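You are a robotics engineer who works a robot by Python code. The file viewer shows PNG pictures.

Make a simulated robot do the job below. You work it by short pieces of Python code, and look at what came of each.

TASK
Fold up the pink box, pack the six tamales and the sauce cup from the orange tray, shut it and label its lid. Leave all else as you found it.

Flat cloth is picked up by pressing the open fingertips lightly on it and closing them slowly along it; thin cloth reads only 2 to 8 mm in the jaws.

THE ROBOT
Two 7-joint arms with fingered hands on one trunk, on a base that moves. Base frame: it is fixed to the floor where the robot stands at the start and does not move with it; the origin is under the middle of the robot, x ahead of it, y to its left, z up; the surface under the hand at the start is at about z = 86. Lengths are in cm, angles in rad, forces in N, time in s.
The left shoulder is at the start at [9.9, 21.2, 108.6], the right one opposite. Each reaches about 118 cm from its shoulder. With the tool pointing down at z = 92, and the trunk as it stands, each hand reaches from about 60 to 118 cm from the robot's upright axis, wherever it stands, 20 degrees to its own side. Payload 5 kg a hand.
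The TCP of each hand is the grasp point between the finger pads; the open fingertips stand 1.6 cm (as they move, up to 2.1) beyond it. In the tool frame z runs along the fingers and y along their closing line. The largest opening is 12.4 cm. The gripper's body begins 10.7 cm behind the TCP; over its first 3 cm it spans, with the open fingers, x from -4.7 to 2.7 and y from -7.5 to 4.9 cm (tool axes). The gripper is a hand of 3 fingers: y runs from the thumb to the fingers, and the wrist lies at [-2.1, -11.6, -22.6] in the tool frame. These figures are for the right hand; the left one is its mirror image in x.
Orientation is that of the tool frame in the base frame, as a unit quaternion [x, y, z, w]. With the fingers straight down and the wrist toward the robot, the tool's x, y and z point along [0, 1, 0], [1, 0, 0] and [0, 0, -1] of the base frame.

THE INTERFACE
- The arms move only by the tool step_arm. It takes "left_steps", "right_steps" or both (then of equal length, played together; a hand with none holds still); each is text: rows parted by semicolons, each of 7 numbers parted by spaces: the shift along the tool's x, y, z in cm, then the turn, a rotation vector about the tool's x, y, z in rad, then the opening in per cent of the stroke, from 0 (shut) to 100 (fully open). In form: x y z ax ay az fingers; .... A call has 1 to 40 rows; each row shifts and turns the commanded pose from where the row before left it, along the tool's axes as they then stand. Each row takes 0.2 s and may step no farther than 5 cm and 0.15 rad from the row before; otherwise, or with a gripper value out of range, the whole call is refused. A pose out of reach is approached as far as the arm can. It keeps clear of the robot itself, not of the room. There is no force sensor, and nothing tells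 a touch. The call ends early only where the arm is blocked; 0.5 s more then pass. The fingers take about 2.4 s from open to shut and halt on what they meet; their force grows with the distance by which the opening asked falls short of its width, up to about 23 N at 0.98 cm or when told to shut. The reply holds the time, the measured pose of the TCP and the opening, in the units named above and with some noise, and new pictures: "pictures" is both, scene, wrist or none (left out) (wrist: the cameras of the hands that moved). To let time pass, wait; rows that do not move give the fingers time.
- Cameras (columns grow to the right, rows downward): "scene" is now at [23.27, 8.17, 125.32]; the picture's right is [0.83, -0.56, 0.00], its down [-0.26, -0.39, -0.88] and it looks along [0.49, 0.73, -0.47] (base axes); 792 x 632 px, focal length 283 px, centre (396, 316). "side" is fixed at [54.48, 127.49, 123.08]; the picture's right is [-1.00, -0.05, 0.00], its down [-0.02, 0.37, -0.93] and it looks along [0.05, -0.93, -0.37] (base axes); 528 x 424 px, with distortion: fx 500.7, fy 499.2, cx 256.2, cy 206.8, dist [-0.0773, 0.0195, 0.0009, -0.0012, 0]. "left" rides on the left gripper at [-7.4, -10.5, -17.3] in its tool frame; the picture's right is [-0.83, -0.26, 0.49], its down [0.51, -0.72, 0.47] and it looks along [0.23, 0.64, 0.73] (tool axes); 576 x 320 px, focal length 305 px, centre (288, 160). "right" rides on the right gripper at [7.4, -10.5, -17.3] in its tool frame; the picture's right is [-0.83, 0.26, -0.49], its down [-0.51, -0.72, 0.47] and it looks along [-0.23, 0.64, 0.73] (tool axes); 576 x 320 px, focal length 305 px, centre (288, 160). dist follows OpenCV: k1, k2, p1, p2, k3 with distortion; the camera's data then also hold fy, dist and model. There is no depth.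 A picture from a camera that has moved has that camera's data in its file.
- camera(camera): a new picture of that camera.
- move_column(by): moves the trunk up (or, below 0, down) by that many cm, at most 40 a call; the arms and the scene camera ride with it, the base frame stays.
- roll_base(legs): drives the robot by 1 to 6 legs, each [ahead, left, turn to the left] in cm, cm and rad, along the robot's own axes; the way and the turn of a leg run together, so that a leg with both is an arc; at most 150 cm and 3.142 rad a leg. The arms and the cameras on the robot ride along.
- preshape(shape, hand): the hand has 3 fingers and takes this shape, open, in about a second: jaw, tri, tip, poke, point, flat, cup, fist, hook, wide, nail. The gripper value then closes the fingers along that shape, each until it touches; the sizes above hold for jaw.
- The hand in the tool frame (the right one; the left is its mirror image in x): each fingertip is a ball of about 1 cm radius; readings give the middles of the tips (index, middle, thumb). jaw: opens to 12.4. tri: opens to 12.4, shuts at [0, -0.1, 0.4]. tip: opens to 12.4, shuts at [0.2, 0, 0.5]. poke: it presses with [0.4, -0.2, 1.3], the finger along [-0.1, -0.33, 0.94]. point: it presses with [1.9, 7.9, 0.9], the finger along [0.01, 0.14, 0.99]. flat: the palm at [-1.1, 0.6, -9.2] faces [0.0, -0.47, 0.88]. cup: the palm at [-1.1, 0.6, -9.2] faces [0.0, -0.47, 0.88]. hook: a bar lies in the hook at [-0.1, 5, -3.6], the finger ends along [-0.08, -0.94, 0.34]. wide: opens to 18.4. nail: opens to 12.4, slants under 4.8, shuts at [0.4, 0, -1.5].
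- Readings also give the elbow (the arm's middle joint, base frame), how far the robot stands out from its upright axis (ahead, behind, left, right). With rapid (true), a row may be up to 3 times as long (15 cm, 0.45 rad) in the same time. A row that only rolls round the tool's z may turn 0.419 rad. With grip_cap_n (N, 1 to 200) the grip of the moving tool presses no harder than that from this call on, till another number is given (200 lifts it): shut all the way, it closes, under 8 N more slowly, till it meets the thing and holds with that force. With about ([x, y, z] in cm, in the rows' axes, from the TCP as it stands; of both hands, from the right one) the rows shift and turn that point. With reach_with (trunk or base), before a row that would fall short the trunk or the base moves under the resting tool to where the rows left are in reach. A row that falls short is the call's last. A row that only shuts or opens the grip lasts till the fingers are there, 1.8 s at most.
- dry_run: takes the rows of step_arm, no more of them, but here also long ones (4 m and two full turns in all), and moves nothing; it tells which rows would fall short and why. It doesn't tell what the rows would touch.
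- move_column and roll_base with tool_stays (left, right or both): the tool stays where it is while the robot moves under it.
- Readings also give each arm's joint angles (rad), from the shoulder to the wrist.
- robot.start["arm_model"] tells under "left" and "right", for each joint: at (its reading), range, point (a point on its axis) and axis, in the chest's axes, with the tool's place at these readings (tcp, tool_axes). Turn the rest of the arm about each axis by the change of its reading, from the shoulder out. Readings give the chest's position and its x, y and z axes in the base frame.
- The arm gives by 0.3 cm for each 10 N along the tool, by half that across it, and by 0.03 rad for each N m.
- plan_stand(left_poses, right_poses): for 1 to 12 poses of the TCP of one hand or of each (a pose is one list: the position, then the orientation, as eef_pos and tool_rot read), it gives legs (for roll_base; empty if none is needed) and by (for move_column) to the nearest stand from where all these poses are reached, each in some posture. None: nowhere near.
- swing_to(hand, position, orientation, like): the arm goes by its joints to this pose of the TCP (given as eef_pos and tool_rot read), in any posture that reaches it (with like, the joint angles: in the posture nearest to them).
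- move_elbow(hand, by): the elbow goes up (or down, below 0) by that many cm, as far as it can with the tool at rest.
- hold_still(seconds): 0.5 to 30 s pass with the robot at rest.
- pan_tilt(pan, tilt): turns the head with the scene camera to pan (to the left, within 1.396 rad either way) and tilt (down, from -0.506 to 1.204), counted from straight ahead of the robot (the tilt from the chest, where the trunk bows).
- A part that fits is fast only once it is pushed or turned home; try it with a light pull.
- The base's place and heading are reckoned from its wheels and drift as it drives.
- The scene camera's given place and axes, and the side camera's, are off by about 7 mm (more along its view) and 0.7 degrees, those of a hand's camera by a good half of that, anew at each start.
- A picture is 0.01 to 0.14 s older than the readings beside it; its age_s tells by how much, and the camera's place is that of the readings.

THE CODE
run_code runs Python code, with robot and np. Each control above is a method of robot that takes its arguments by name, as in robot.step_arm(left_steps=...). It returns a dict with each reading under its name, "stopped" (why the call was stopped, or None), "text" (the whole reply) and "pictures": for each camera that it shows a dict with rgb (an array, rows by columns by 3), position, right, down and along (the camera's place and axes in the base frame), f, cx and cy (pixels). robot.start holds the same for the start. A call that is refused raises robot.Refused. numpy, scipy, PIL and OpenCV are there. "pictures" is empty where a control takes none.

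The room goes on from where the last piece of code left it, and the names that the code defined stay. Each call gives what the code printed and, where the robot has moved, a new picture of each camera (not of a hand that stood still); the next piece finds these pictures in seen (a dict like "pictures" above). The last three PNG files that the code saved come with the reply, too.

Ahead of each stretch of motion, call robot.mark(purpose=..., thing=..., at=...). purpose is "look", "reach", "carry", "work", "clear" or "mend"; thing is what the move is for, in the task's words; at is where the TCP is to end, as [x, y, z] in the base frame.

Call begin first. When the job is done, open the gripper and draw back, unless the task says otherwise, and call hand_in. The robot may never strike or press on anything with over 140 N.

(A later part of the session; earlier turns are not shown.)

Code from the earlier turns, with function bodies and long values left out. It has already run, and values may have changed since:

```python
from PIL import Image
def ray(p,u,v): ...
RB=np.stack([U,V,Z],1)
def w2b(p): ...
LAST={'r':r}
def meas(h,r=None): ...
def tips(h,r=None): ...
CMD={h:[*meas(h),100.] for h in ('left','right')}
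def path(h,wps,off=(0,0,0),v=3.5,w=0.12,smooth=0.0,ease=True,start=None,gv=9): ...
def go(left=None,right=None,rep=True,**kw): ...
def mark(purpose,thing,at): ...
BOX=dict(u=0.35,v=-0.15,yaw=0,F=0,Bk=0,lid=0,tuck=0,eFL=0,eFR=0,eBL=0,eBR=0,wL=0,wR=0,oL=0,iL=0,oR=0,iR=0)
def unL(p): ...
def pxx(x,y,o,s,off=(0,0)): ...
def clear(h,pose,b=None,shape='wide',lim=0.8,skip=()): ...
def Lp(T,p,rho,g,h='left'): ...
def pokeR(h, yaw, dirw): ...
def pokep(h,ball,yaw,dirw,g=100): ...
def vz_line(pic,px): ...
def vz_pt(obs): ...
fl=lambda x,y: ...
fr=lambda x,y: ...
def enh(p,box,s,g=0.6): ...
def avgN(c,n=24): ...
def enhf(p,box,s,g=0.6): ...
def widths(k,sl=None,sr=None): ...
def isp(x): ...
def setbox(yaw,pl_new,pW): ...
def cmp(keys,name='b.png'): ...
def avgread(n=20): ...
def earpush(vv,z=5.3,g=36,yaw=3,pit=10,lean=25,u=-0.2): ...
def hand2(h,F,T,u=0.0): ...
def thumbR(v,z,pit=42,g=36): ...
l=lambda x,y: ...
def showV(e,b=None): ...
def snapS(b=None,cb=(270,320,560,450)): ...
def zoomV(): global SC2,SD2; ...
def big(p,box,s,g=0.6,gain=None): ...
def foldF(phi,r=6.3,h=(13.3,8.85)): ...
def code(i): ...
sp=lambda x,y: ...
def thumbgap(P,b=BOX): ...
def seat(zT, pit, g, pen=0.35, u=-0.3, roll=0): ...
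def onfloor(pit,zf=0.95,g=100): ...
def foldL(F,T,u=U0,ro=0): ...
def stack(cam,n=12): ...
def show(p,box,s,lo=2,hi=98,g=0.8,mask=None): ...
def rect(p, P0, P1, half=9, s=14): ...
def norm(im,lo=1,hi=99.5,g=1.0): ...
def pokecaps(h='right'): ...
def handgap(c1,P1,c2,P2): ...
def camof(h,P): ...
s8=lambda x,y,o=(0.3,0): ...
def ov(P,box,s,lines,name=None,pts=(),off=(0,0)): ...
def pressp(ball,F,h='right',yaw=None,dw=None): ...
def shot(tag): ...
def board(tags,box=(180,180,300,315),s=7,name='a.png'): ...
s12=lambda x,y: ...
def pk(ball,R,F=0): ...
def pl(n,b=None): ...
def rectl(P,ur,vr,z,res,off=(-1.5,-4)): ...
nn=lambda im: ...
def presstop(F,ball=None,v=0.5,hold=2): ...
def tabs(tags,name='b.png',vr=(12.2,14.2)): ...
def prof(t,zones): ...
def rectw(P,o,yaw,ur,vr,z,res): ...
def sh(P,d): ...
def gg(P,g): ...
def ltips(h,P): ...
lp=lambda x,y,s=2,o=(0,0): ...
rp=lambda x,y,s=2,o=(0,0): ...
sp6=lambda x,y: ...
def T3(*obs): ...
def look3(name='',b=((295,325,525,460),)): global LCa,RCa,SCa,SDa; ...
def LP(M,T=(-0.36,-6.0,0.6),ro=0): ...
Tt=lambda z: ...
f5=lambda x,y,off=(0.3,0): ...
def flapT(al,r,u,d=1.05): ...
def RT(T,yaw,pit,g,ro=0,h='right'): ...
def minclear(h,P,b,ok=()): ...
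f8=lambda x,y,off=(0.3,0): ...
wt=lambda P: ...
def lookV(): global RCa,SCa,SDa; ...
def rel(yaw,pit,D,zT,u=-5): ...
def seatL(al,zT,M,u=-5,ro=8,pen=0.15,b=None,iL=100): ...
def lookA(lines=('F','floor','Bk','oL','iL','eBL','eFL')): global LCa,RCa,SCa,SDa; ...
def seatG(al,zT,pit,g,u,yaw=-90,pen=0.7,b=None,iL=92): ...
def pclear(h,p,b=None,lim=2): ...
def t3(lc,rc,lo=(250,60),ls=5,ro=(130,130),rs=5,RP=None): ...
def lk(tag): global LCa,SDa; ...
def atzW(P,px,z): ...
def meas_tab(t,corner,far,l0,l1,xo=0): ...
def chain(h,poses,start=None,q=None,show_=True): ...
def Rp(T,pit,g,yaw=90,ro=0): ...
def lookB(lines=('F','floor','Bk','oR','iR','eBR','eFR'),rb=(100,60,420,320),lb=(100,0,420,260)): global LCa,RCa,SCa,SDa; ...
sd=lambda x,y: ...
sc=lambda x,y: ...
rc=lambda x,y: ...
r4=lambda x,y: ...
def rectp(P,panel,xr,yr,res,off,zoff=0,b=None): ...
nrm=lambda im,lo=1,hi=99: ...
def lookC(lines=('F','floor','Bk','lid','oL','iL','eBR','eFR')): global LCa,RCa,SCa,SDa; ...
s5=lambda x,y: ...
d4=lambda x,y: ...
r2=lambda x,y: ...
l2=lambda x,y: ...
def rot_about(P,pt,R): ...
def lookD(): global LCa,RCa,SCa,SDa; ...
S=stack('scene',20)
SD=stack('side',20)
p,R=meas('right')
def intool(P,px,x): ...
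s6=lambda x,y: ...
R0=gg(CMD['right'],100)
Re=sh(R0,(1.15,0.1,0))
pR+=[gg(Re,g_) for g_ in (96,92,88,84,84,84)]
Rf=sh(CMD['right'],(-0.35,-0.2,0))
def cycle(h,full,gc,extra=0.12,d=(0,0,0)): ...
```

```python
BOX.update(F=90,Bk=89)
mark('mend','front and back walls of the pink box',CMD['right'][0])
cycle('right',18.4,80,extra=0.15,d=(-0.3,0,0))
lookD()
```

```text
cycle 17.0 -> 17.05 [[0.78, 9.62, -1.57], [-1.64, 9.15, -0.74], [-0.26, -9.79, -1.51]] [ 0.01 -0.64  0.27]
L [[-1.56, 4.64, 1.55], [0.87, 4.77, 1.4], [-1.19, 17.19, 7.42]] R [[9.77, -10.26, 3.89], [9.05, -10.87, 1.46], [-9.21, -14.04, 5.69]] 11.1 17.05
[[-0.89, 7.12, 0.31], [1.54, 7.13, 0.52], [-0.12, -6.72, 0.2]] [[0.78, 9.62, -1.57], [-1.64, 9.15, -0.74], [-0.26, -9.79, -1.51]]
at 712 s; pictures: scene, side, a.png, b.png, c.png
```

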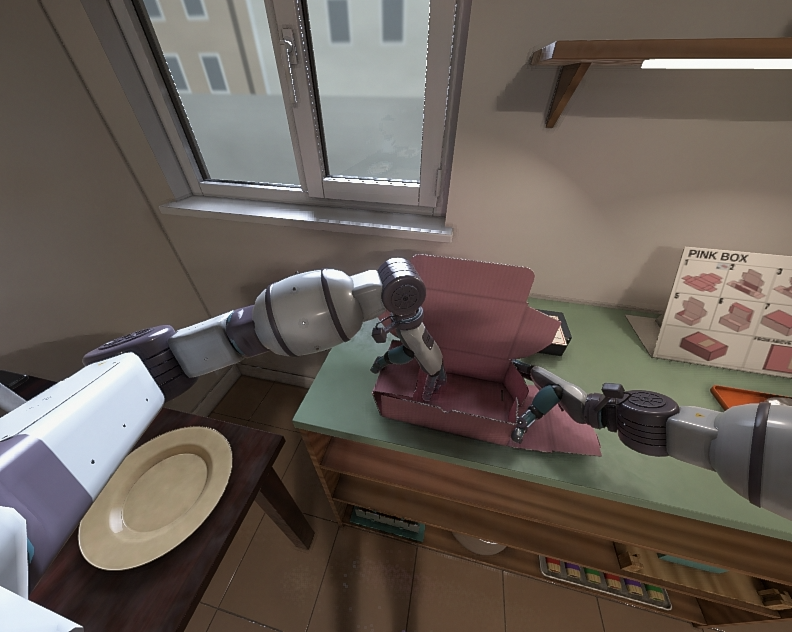

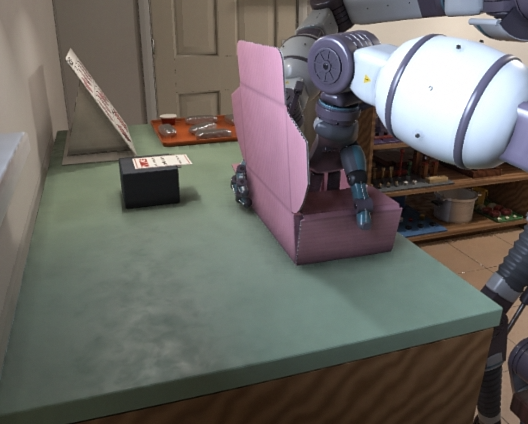

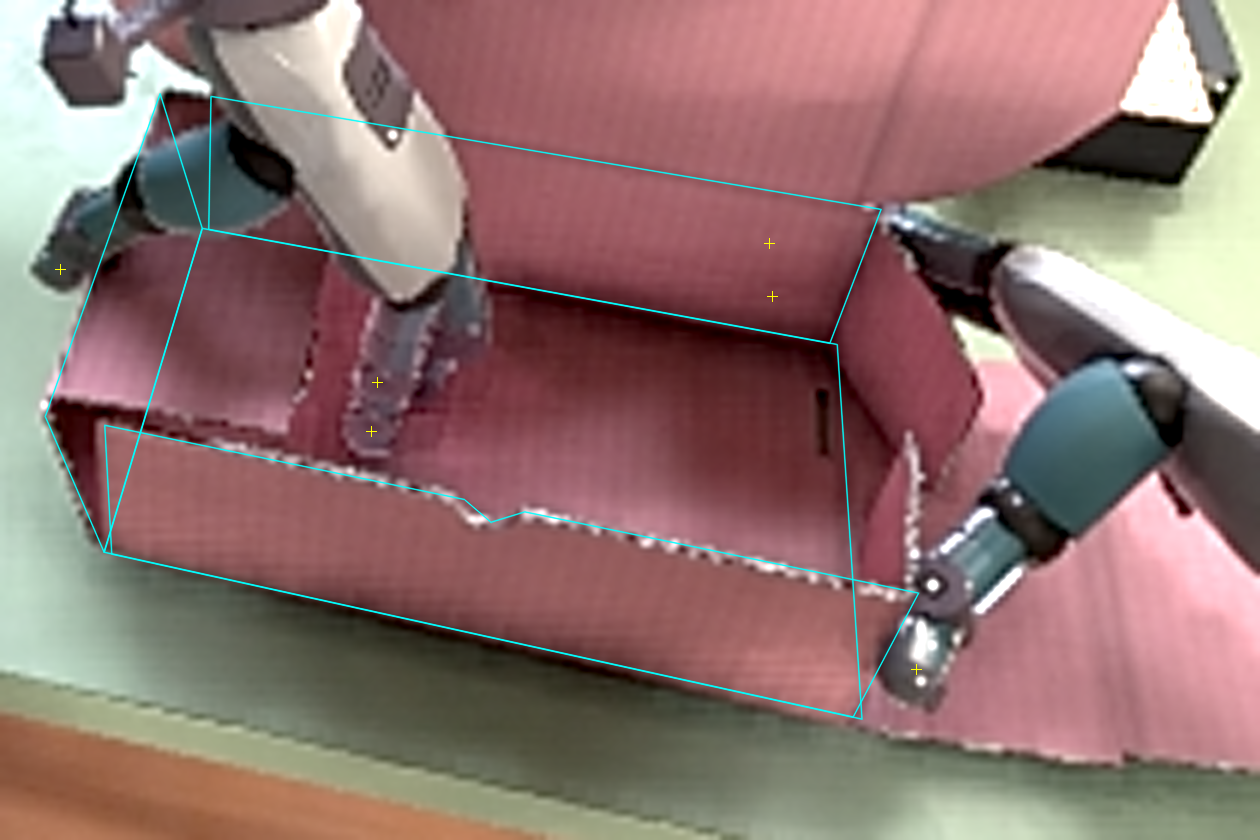

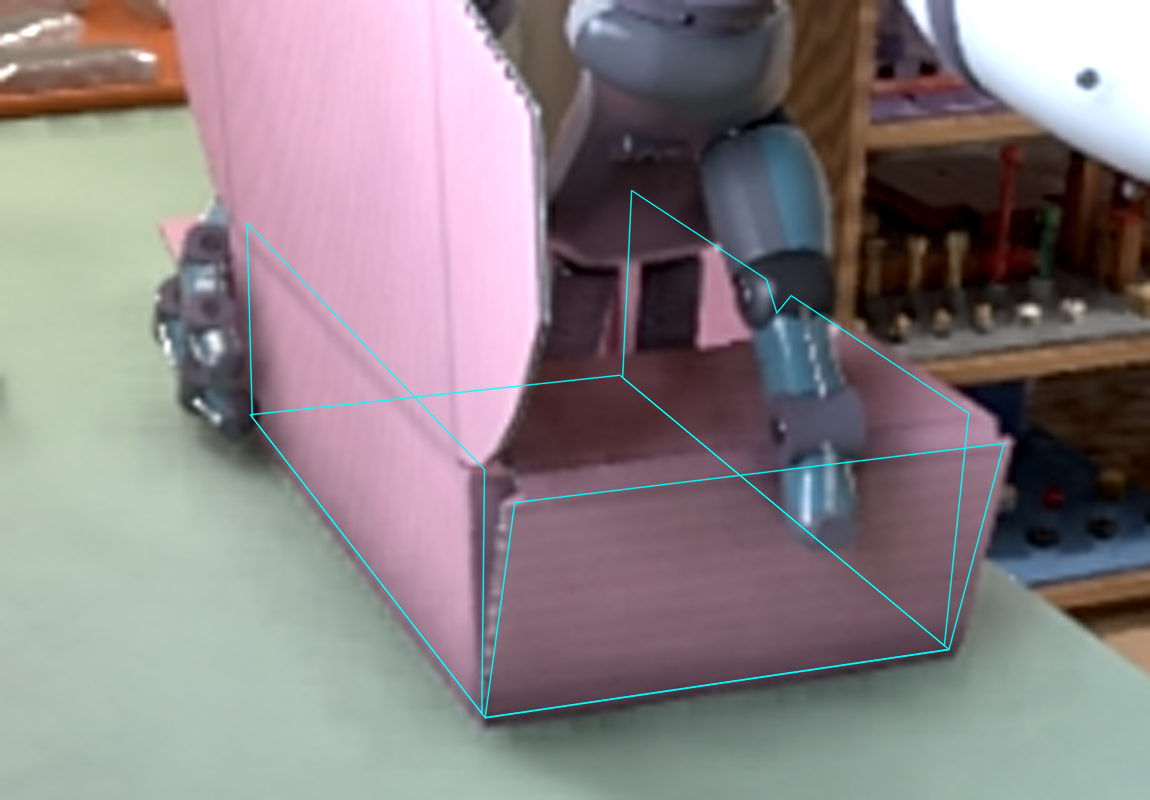

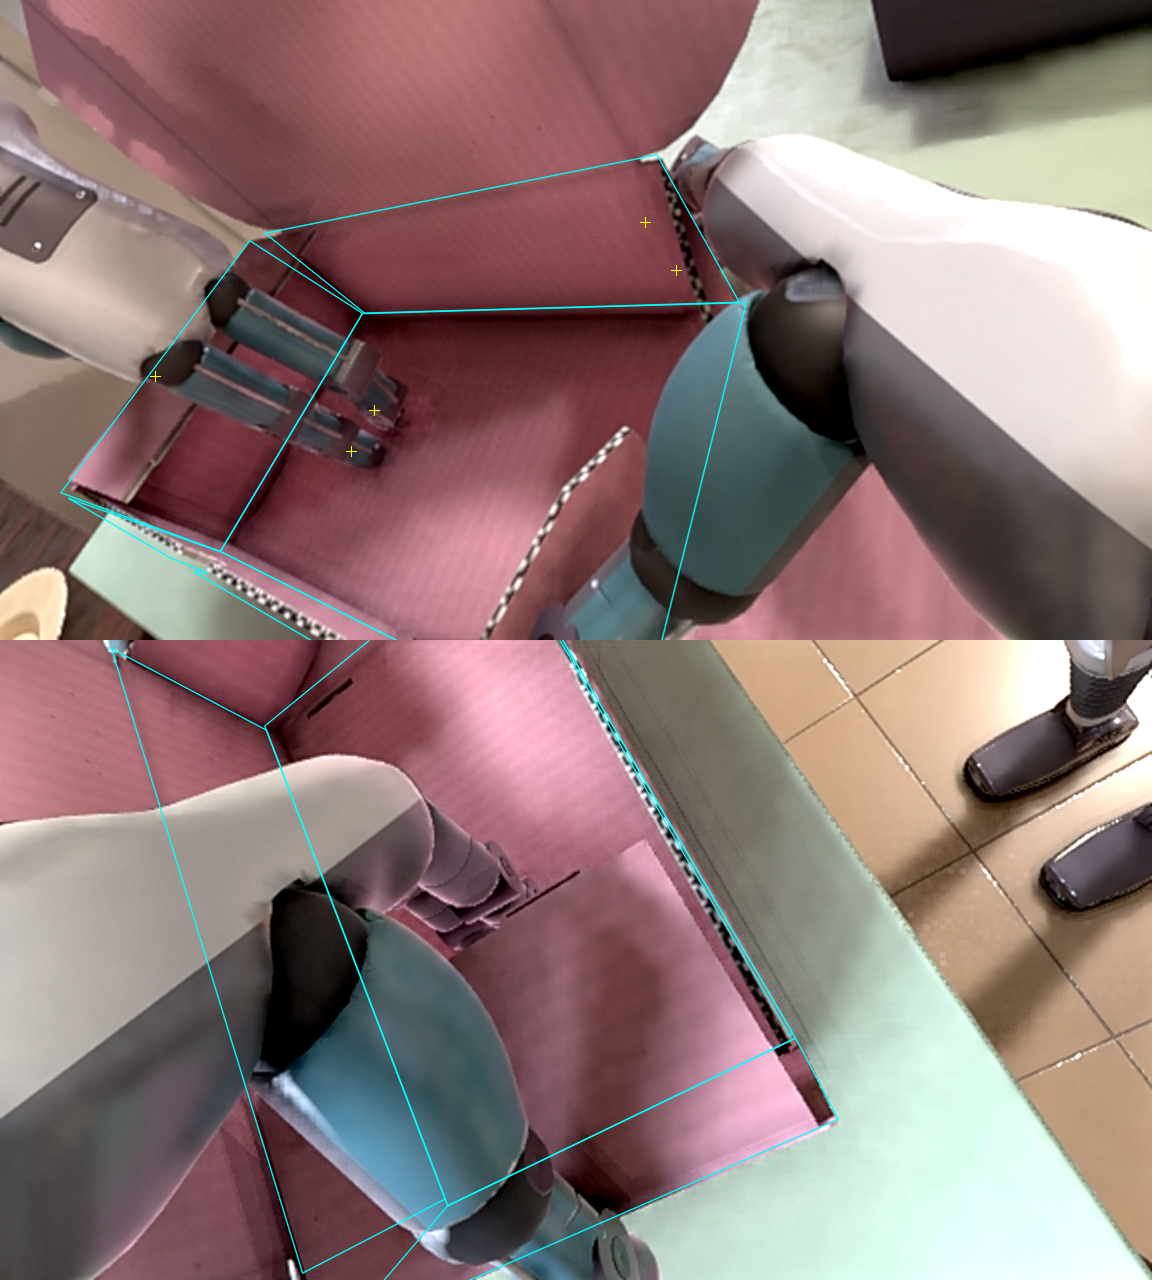

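```python
BOX.update(v=-5.3)
Rg=sh(CMD['right'],(-0.3,0,0));pR=path('right',[Rg],v=0.15)
U0=-1.3
bb=dict(BOX,oL=80)
way=[seatG(80,6.9,-22,100,U0,-90,pen=0.55,iL=105),seatG(86,6.8,-11,100,U0,-90,pen=0.6,iL=105),seatG(89,6.6,2,100,U0,-90,pen=0.6,iL=105)]
print(ltips('left',CMD['left']),[ltips('left',w_) for w_ in way])
pL=path('left',way,v=0.9,w=0.06,smooth=0.3)
print([minclear('left',q,dict(BOX,oL=88,iL=107),ok=('th',))[0] for q in pL])
mark('mend','left side wall of the pink box',way[-1][0])
go(left=[CMD['left']]*len(pR)+pL,right=pR)
BOX.update(oL=89,iL=107,eFL=90,eBL=90)
lookD()
```

```text
[[-1.5, 5.0, -0.5], [0.8, 5.1, -0.5], [-1.0, 17.8, 6.2]] [[[-2.1, 3.9, 1.4], [0.3, 3.9, 1.4], [-1.3, 17.3, 6.9]], [[-2.1, 1.8, 4.0], [0.3, 1.8, 4.0], [-1.3, 15.9, 6.8]], [[-2.1, 0.7, 7.0], [0.3, 0.7, 7.0], [-1.3, 15.1, 6.6]]]
[-1.17, -0.73, 0.25, 1.03, 1.79, 2.57, 3.34, 3.52, 3.61, 3.72, 3.8]
left tcp [-2.95  2.47  7.29] err [ 0.2  -0.04  0.04] rot err [-0.07  0.12 -0.02] w 11.35 elbow [-29.  48.  20.] q [ 1.21  0.79 -0.89  1.96  1.52 -1.27 -0.64]
   tips [[-3.75, -4.67, 7.24], [-1.24, -4.73, 6.99], [-3.12, 9.57, 6.94]]
right tcp [ -1.76 -16.27   3.58] err [ 0.14 -0.51  0.05] rot err [-0.06 -0.18  0.06] w 17.05 elbow [-33. -68.  37.] q [ 1.82  1.09 -2.04  1.96 -0.17  0.1   2.72]
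   tips [[7.84, -15.49, 3.72], [7.05, -16.14, 1.27], [-10.92, -19.29, 5.45]]
L [[-2.0, 0.66, 7.24], [0.51, 0.57, 6.99], [-1.19, 14.88, 6.94]] R [[9.46, -10.3, 3.72], [8.66, -10.94, 1.27], [-9.34, -13.88, 5.45]] 11.35 17.05
[[-0.89, 7.12, 0.31], [1.62, 7.2, 0.56], [-0.09, -7.11, 0.09]] [[0.85, 9.48, -1.5], [-1.61, 8.94, -0.67], [-0.26, -9.71, -1.48]]
at 717 s; pictures: scene, left, side, a.png, b.png, c.png
```

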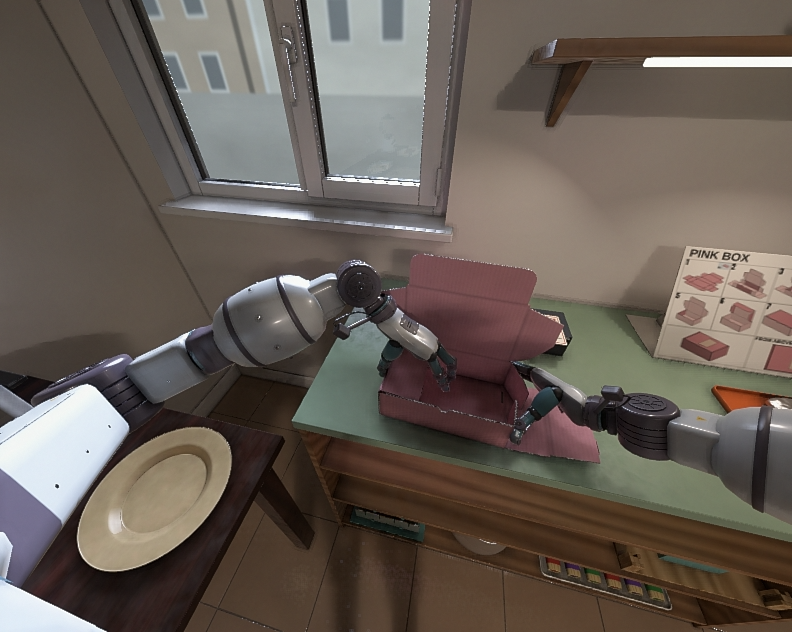

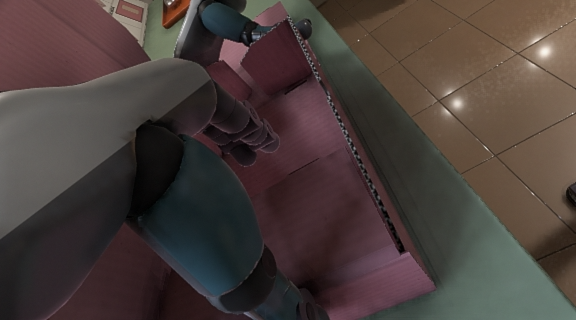

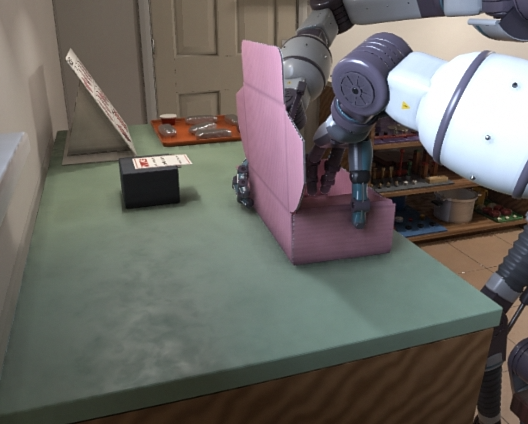

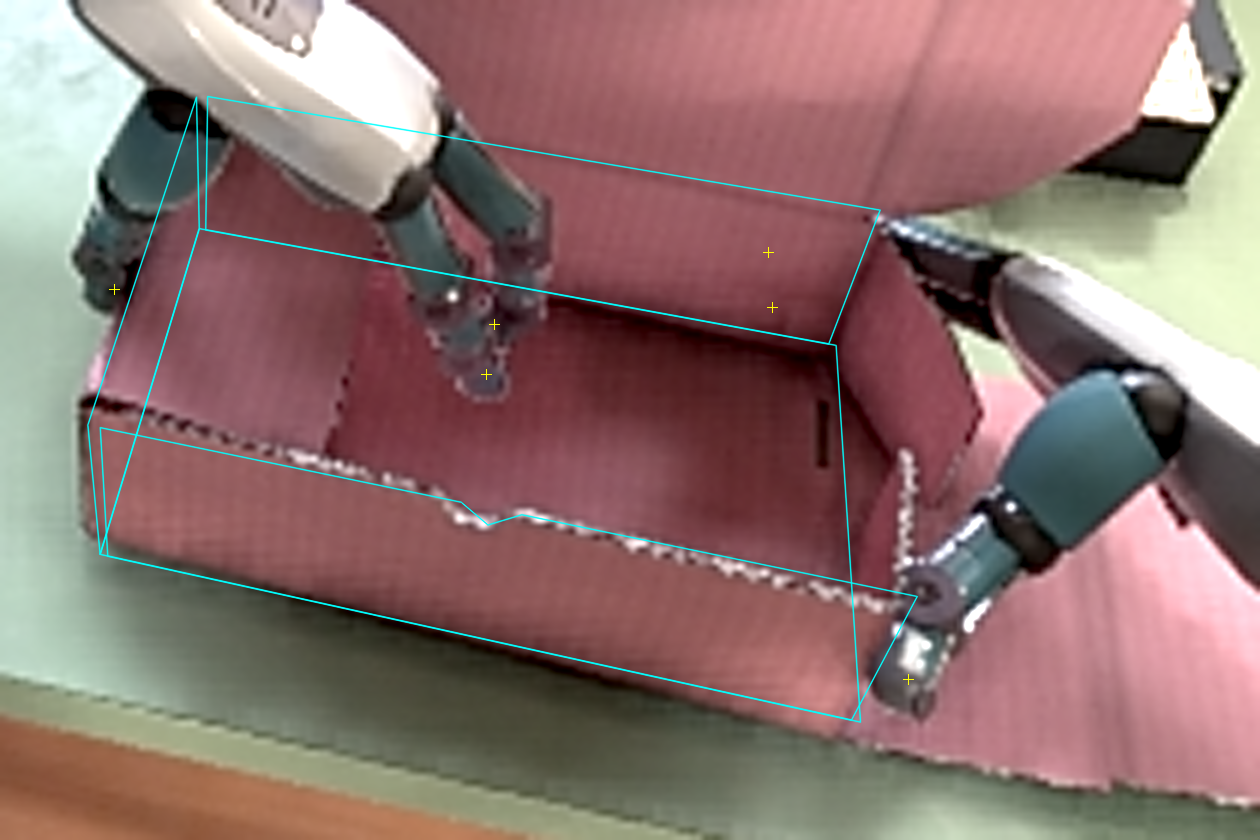

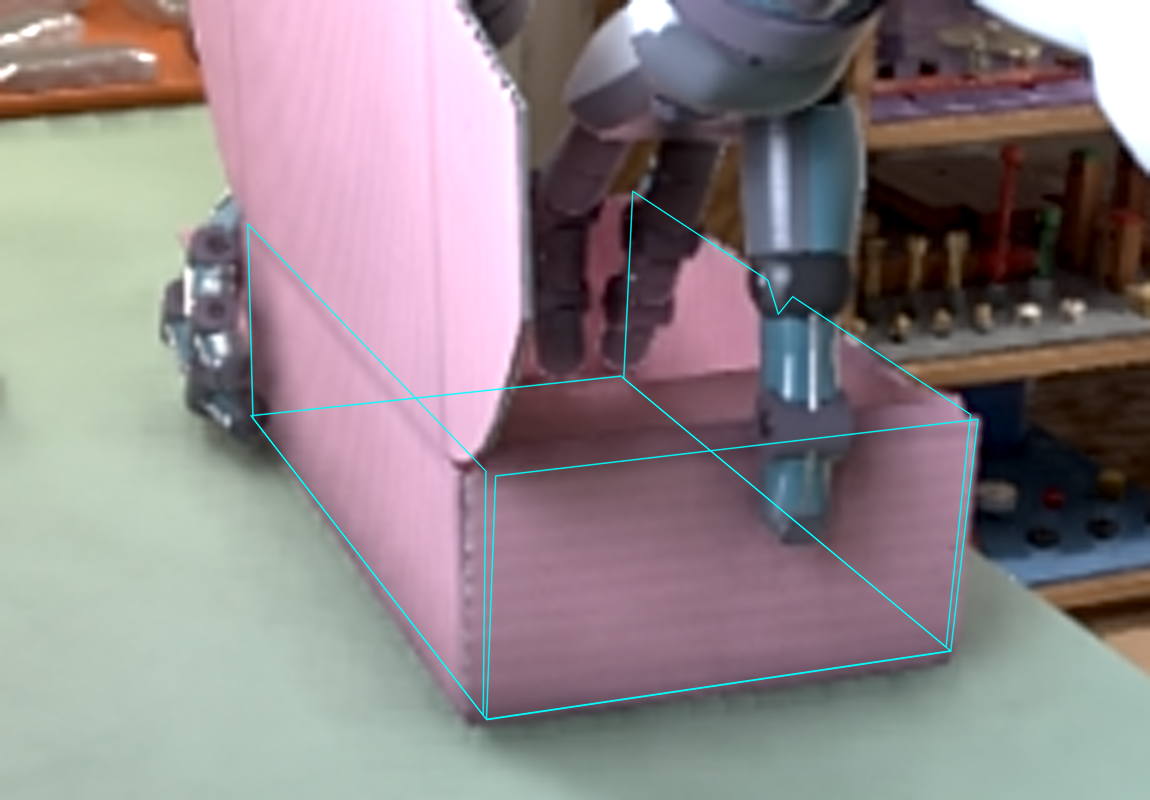

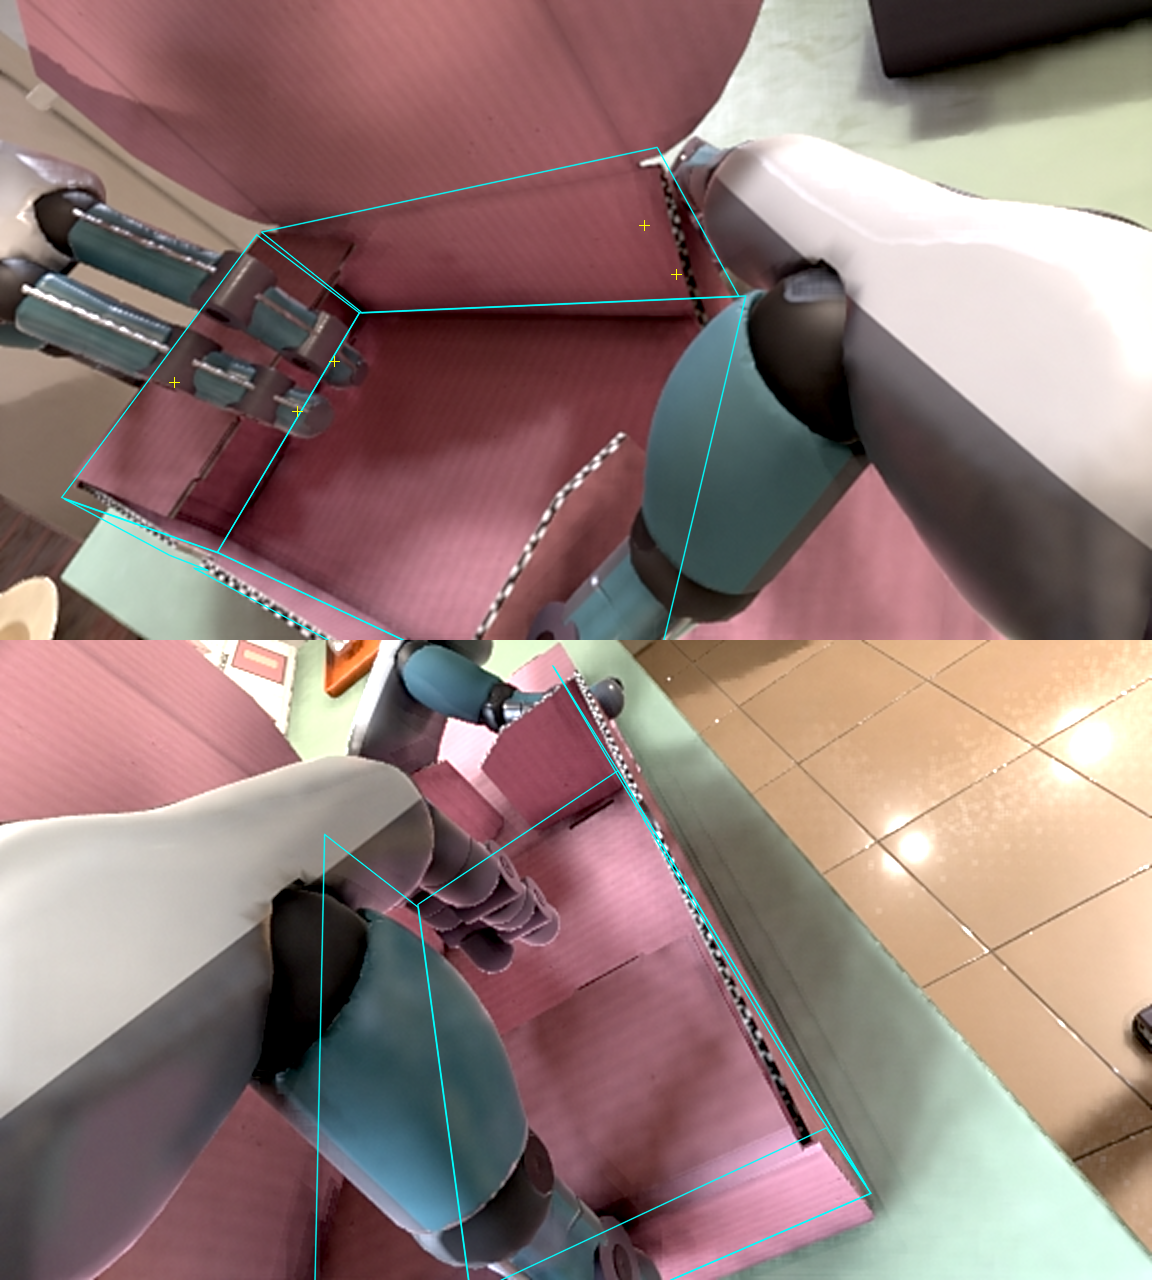

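```python
BOX.update(u=-1.72,v=-5.0,yaw=-1.1,F=90,Bk=89,oL=90)
print([unL(t).round(2) for t in tips('left')])
way=[Lp((U0,14.6,6.5),13,0,85),Lp((U0,14.5,6.3),22,0,52),Lp((U0,14.45,6.1),30,0,36),Lp((U0,14.4,6.05),37,0,26)]
for w_ in way: print(round(w_[2]),ltips('left',w_),clear('left',w_,dict(BOX,iL=108),shape='jaw',lim=0.3))
P1=path('left',way,v=1.3,w=0.08,gv=5.5)
way2=[Lp((U0,14.4,5.7),18,0,26),Lp((U0,14.45,5.1),5,0,26),Lp((U0,14.5,4.5),-3,0,26)]
P2=path('left',way2,v=1.0,w=0.075,start=P1[-1]);print(len(P1),len(P2))
mark('mend','left inner wall of the pink box',way2[-1][0])
go(left=P1);print(LAST['r']['left_fingertips'])
if abs(LAST['r']['left_gripper_width']-3.2)<0.6:
    go(left=P2)
BOX.update(iL=148)
lookD()
```

```text
[array([-2.04,  0.29,  7.24]), array([0.47, 0.28, 6.99]), array([-1.68, 14.54,  6.94])]
85 [[-2.1, 2.3, 9.2], [0.3, 2.3, 9.2], [-1.3, 14.6, 6.5]] {'th1-oL': -0.09, 'th1-sL': -0.04, 'th2-eFL': 0.01, 'th2-oL': -0.29, 'th2-sL': 0.12}
52 [[-2.1, 6.6, 9.4], [0.3, 6.6, 9.4], [-1.3, 14.5, 6.3]] {'th2-eFL': -0.09, 'th2-oL': -0.39}
36 [[-2.1, 8.7, 9.3], [0.3, 8.7, 9.3], [-1.3, 14.4, 6.1]] {'th2-eFL': -0.14, 'th2-oL': -0.44}
26 [[-2.1, 10.1, 9.2], [0.3, 10.1, 9.2], [-1.3, 14.4, 6.0]] {'f0-iL': -0.03, 'f1-iL': -0.03, 'th2-eFL': -0.19, 'th2-oL': -0.49}
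16 12
left tcp [-2.7   7.61  7.8 ] err [ 0.08  0.1  -0.19] rot err [-0.05  0.03  0.02] w 6.93 elbow [-39.  50.  14.] q [ 0.86  0.85 -0.56  1.79  2.13 -1.13 -1.25]
   tips [[-3.5, 5.4, 9.05], [-1.21, 5.1, 9.35], [-2.61, 11.63, 4.21]]
[[-0.76, 2.52, 0.34], [1.54, 2.91, 0.25], [0.02, -5.37, 0.44]]
L [[-1.98, 10.37, 9.05], [0.32, 10.11, 9.35], [-1.21, 16.6, 4.21]] R [[8.72, -9.79, 3.4], [8.17, -10.54, 1.17], [-7.67, -12.94, 4.67]] 6.93 15.87
[[-0.76, 2.52, 0.34], [1.54, 2.91, 0.25], [0.02, -5.37, 0.44]] [[0.8, 8.58, -0.86], [-1.51, 8.22, -0.26], [-0.17, -8.13, -0.38]]
at 721 s; pictures: scene, right, left, side, a.png, b.png, c.png
```

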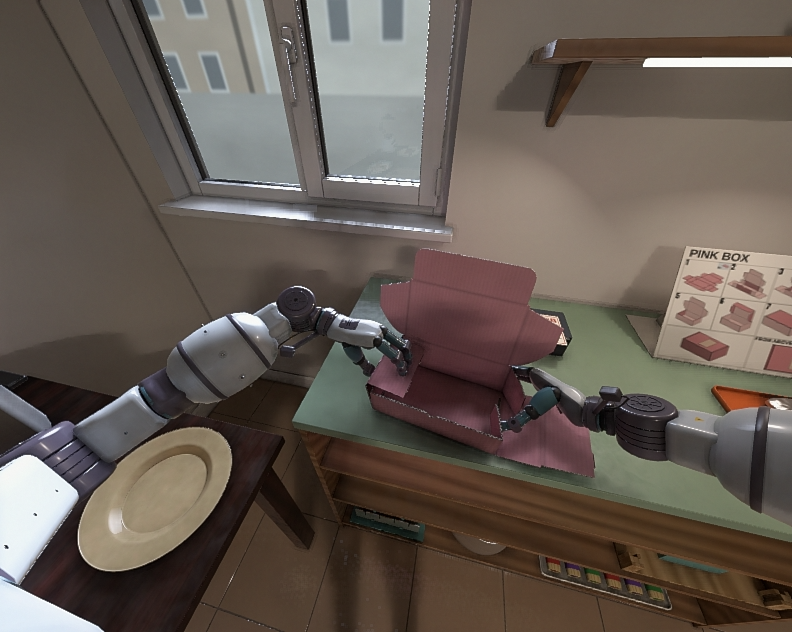

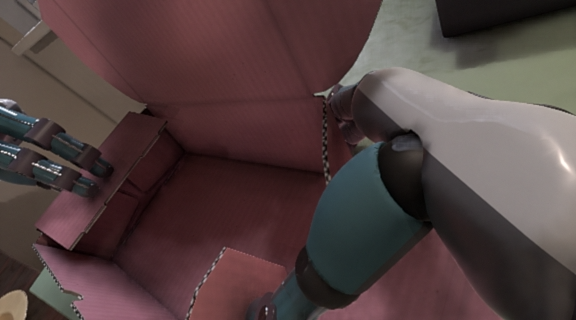

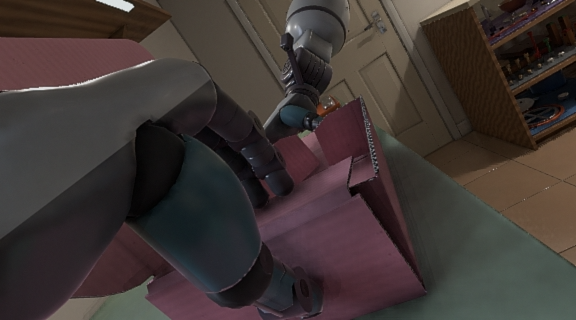

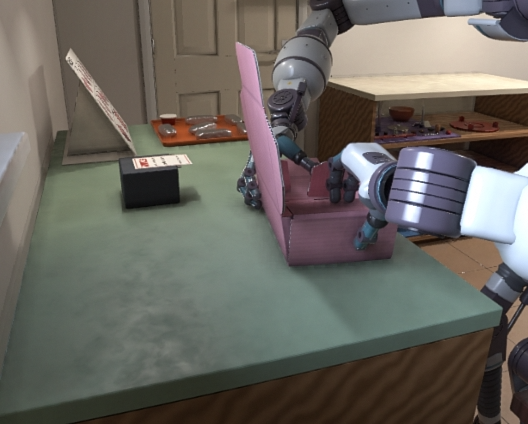

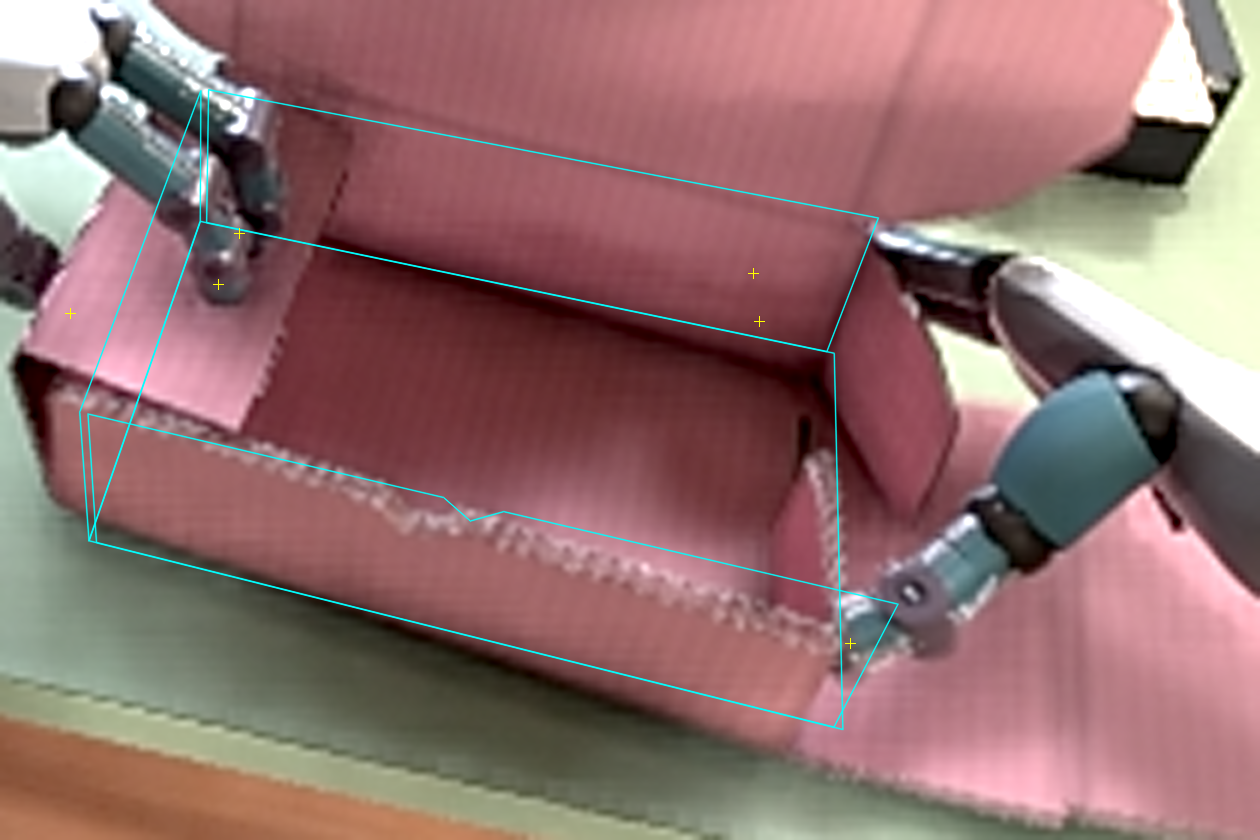

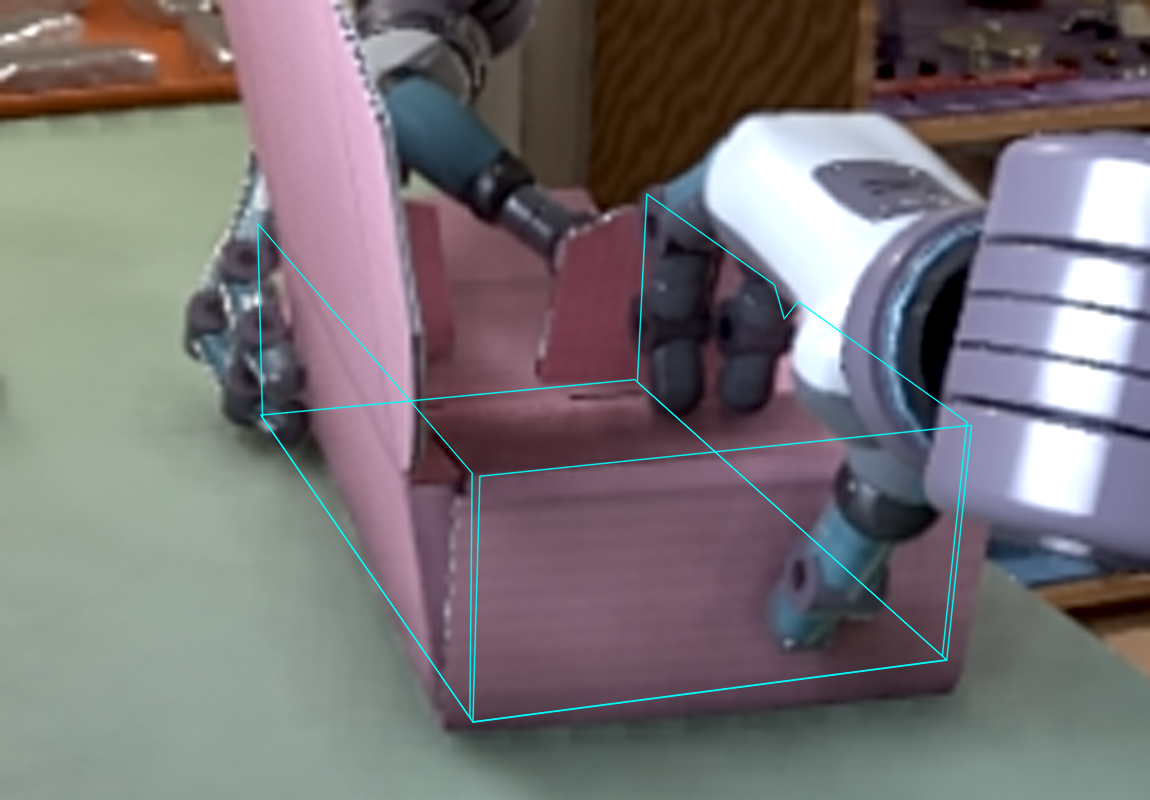

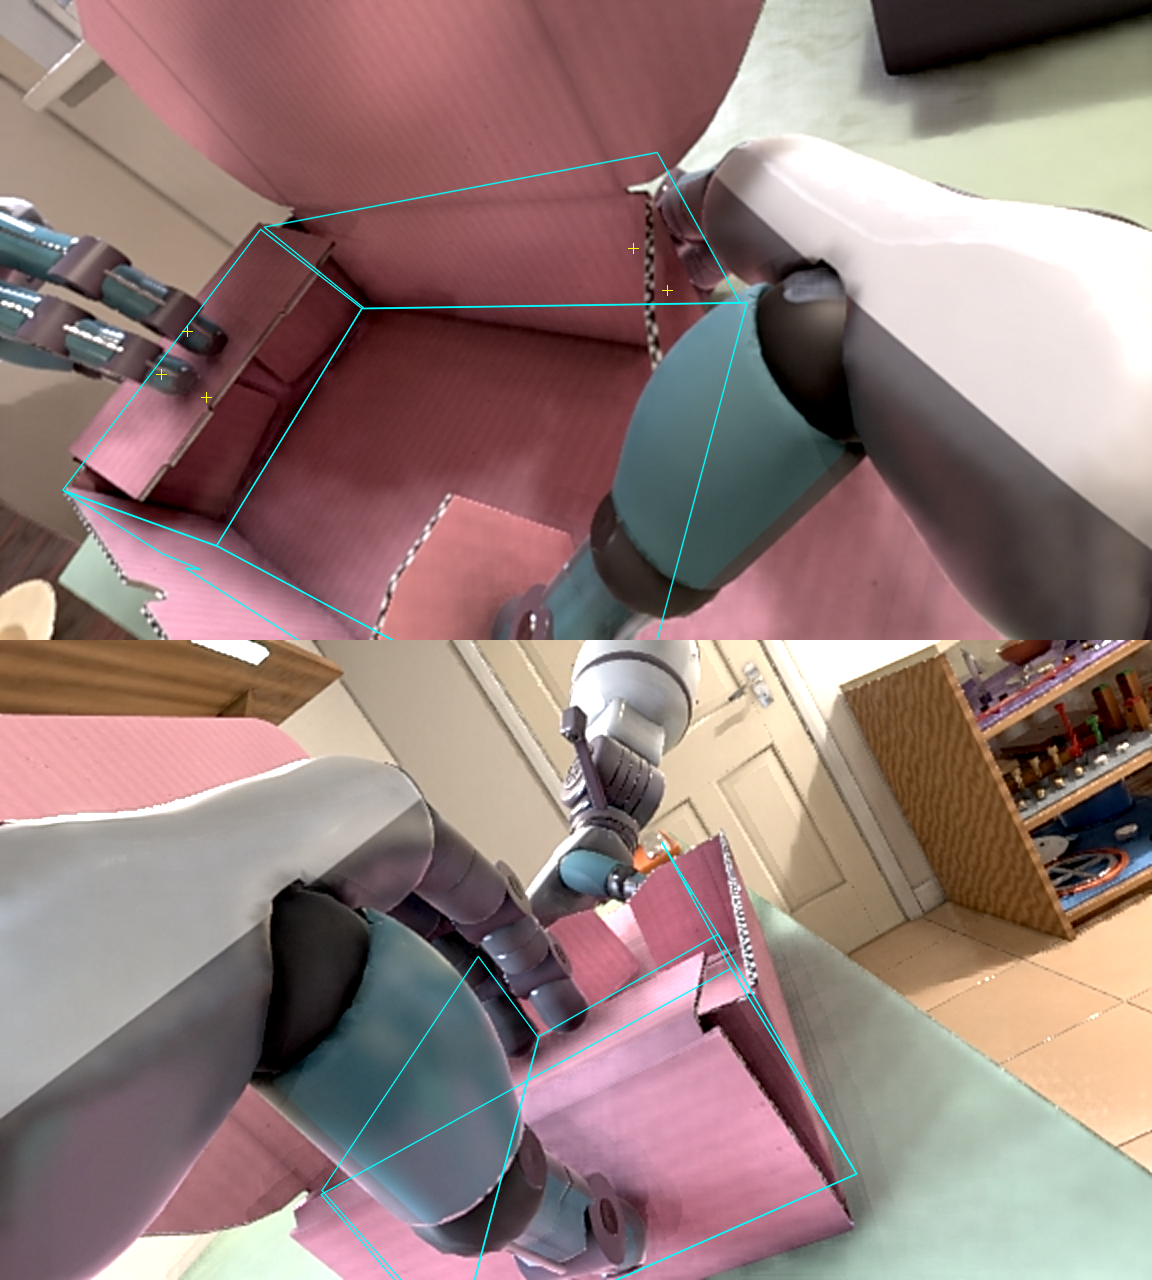

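```python
import inspect
lookD()
print(BOX)
```

```text
L [[-1.98, 10.37, 9.05], [0.32, 10.11, 9.35], [-1.21, 16.6, 4.21]] R [[8.72, -9.79, 3.4], [8.17, -10.54, 1.17], [-7.67, -12.94, 4.67]] 6.93 15.87
[[-0.76, 2.52, 0.34], [1.54, 2.91, 0.25], [0.02, -5.37, 0.44]] [[0.8, 8.58, -0.86], [-1.51, 8.22, -0.26], [-0.17, -8.13, -0.38]]
{'u': -1.72, 'v': -5.0, 'yaw': -1.1, 'F': 90, 'Bk': 89, 'lid': 0, 'tuck': 0, 'eFL': 90, 'eFR': np.float64(75.9910458007199), 'eBL': 90, 'eBR': np.float64(59.7508412624972), 'wL': 0, 'wR': 0, 'oL': 90, 'iL': 148, 'oR': 14.5, 'iR': 2, 'roll': 0, 'pit': 0, 'z': 0}
at 721 s; pictures: a.png, b.png, c.png
```

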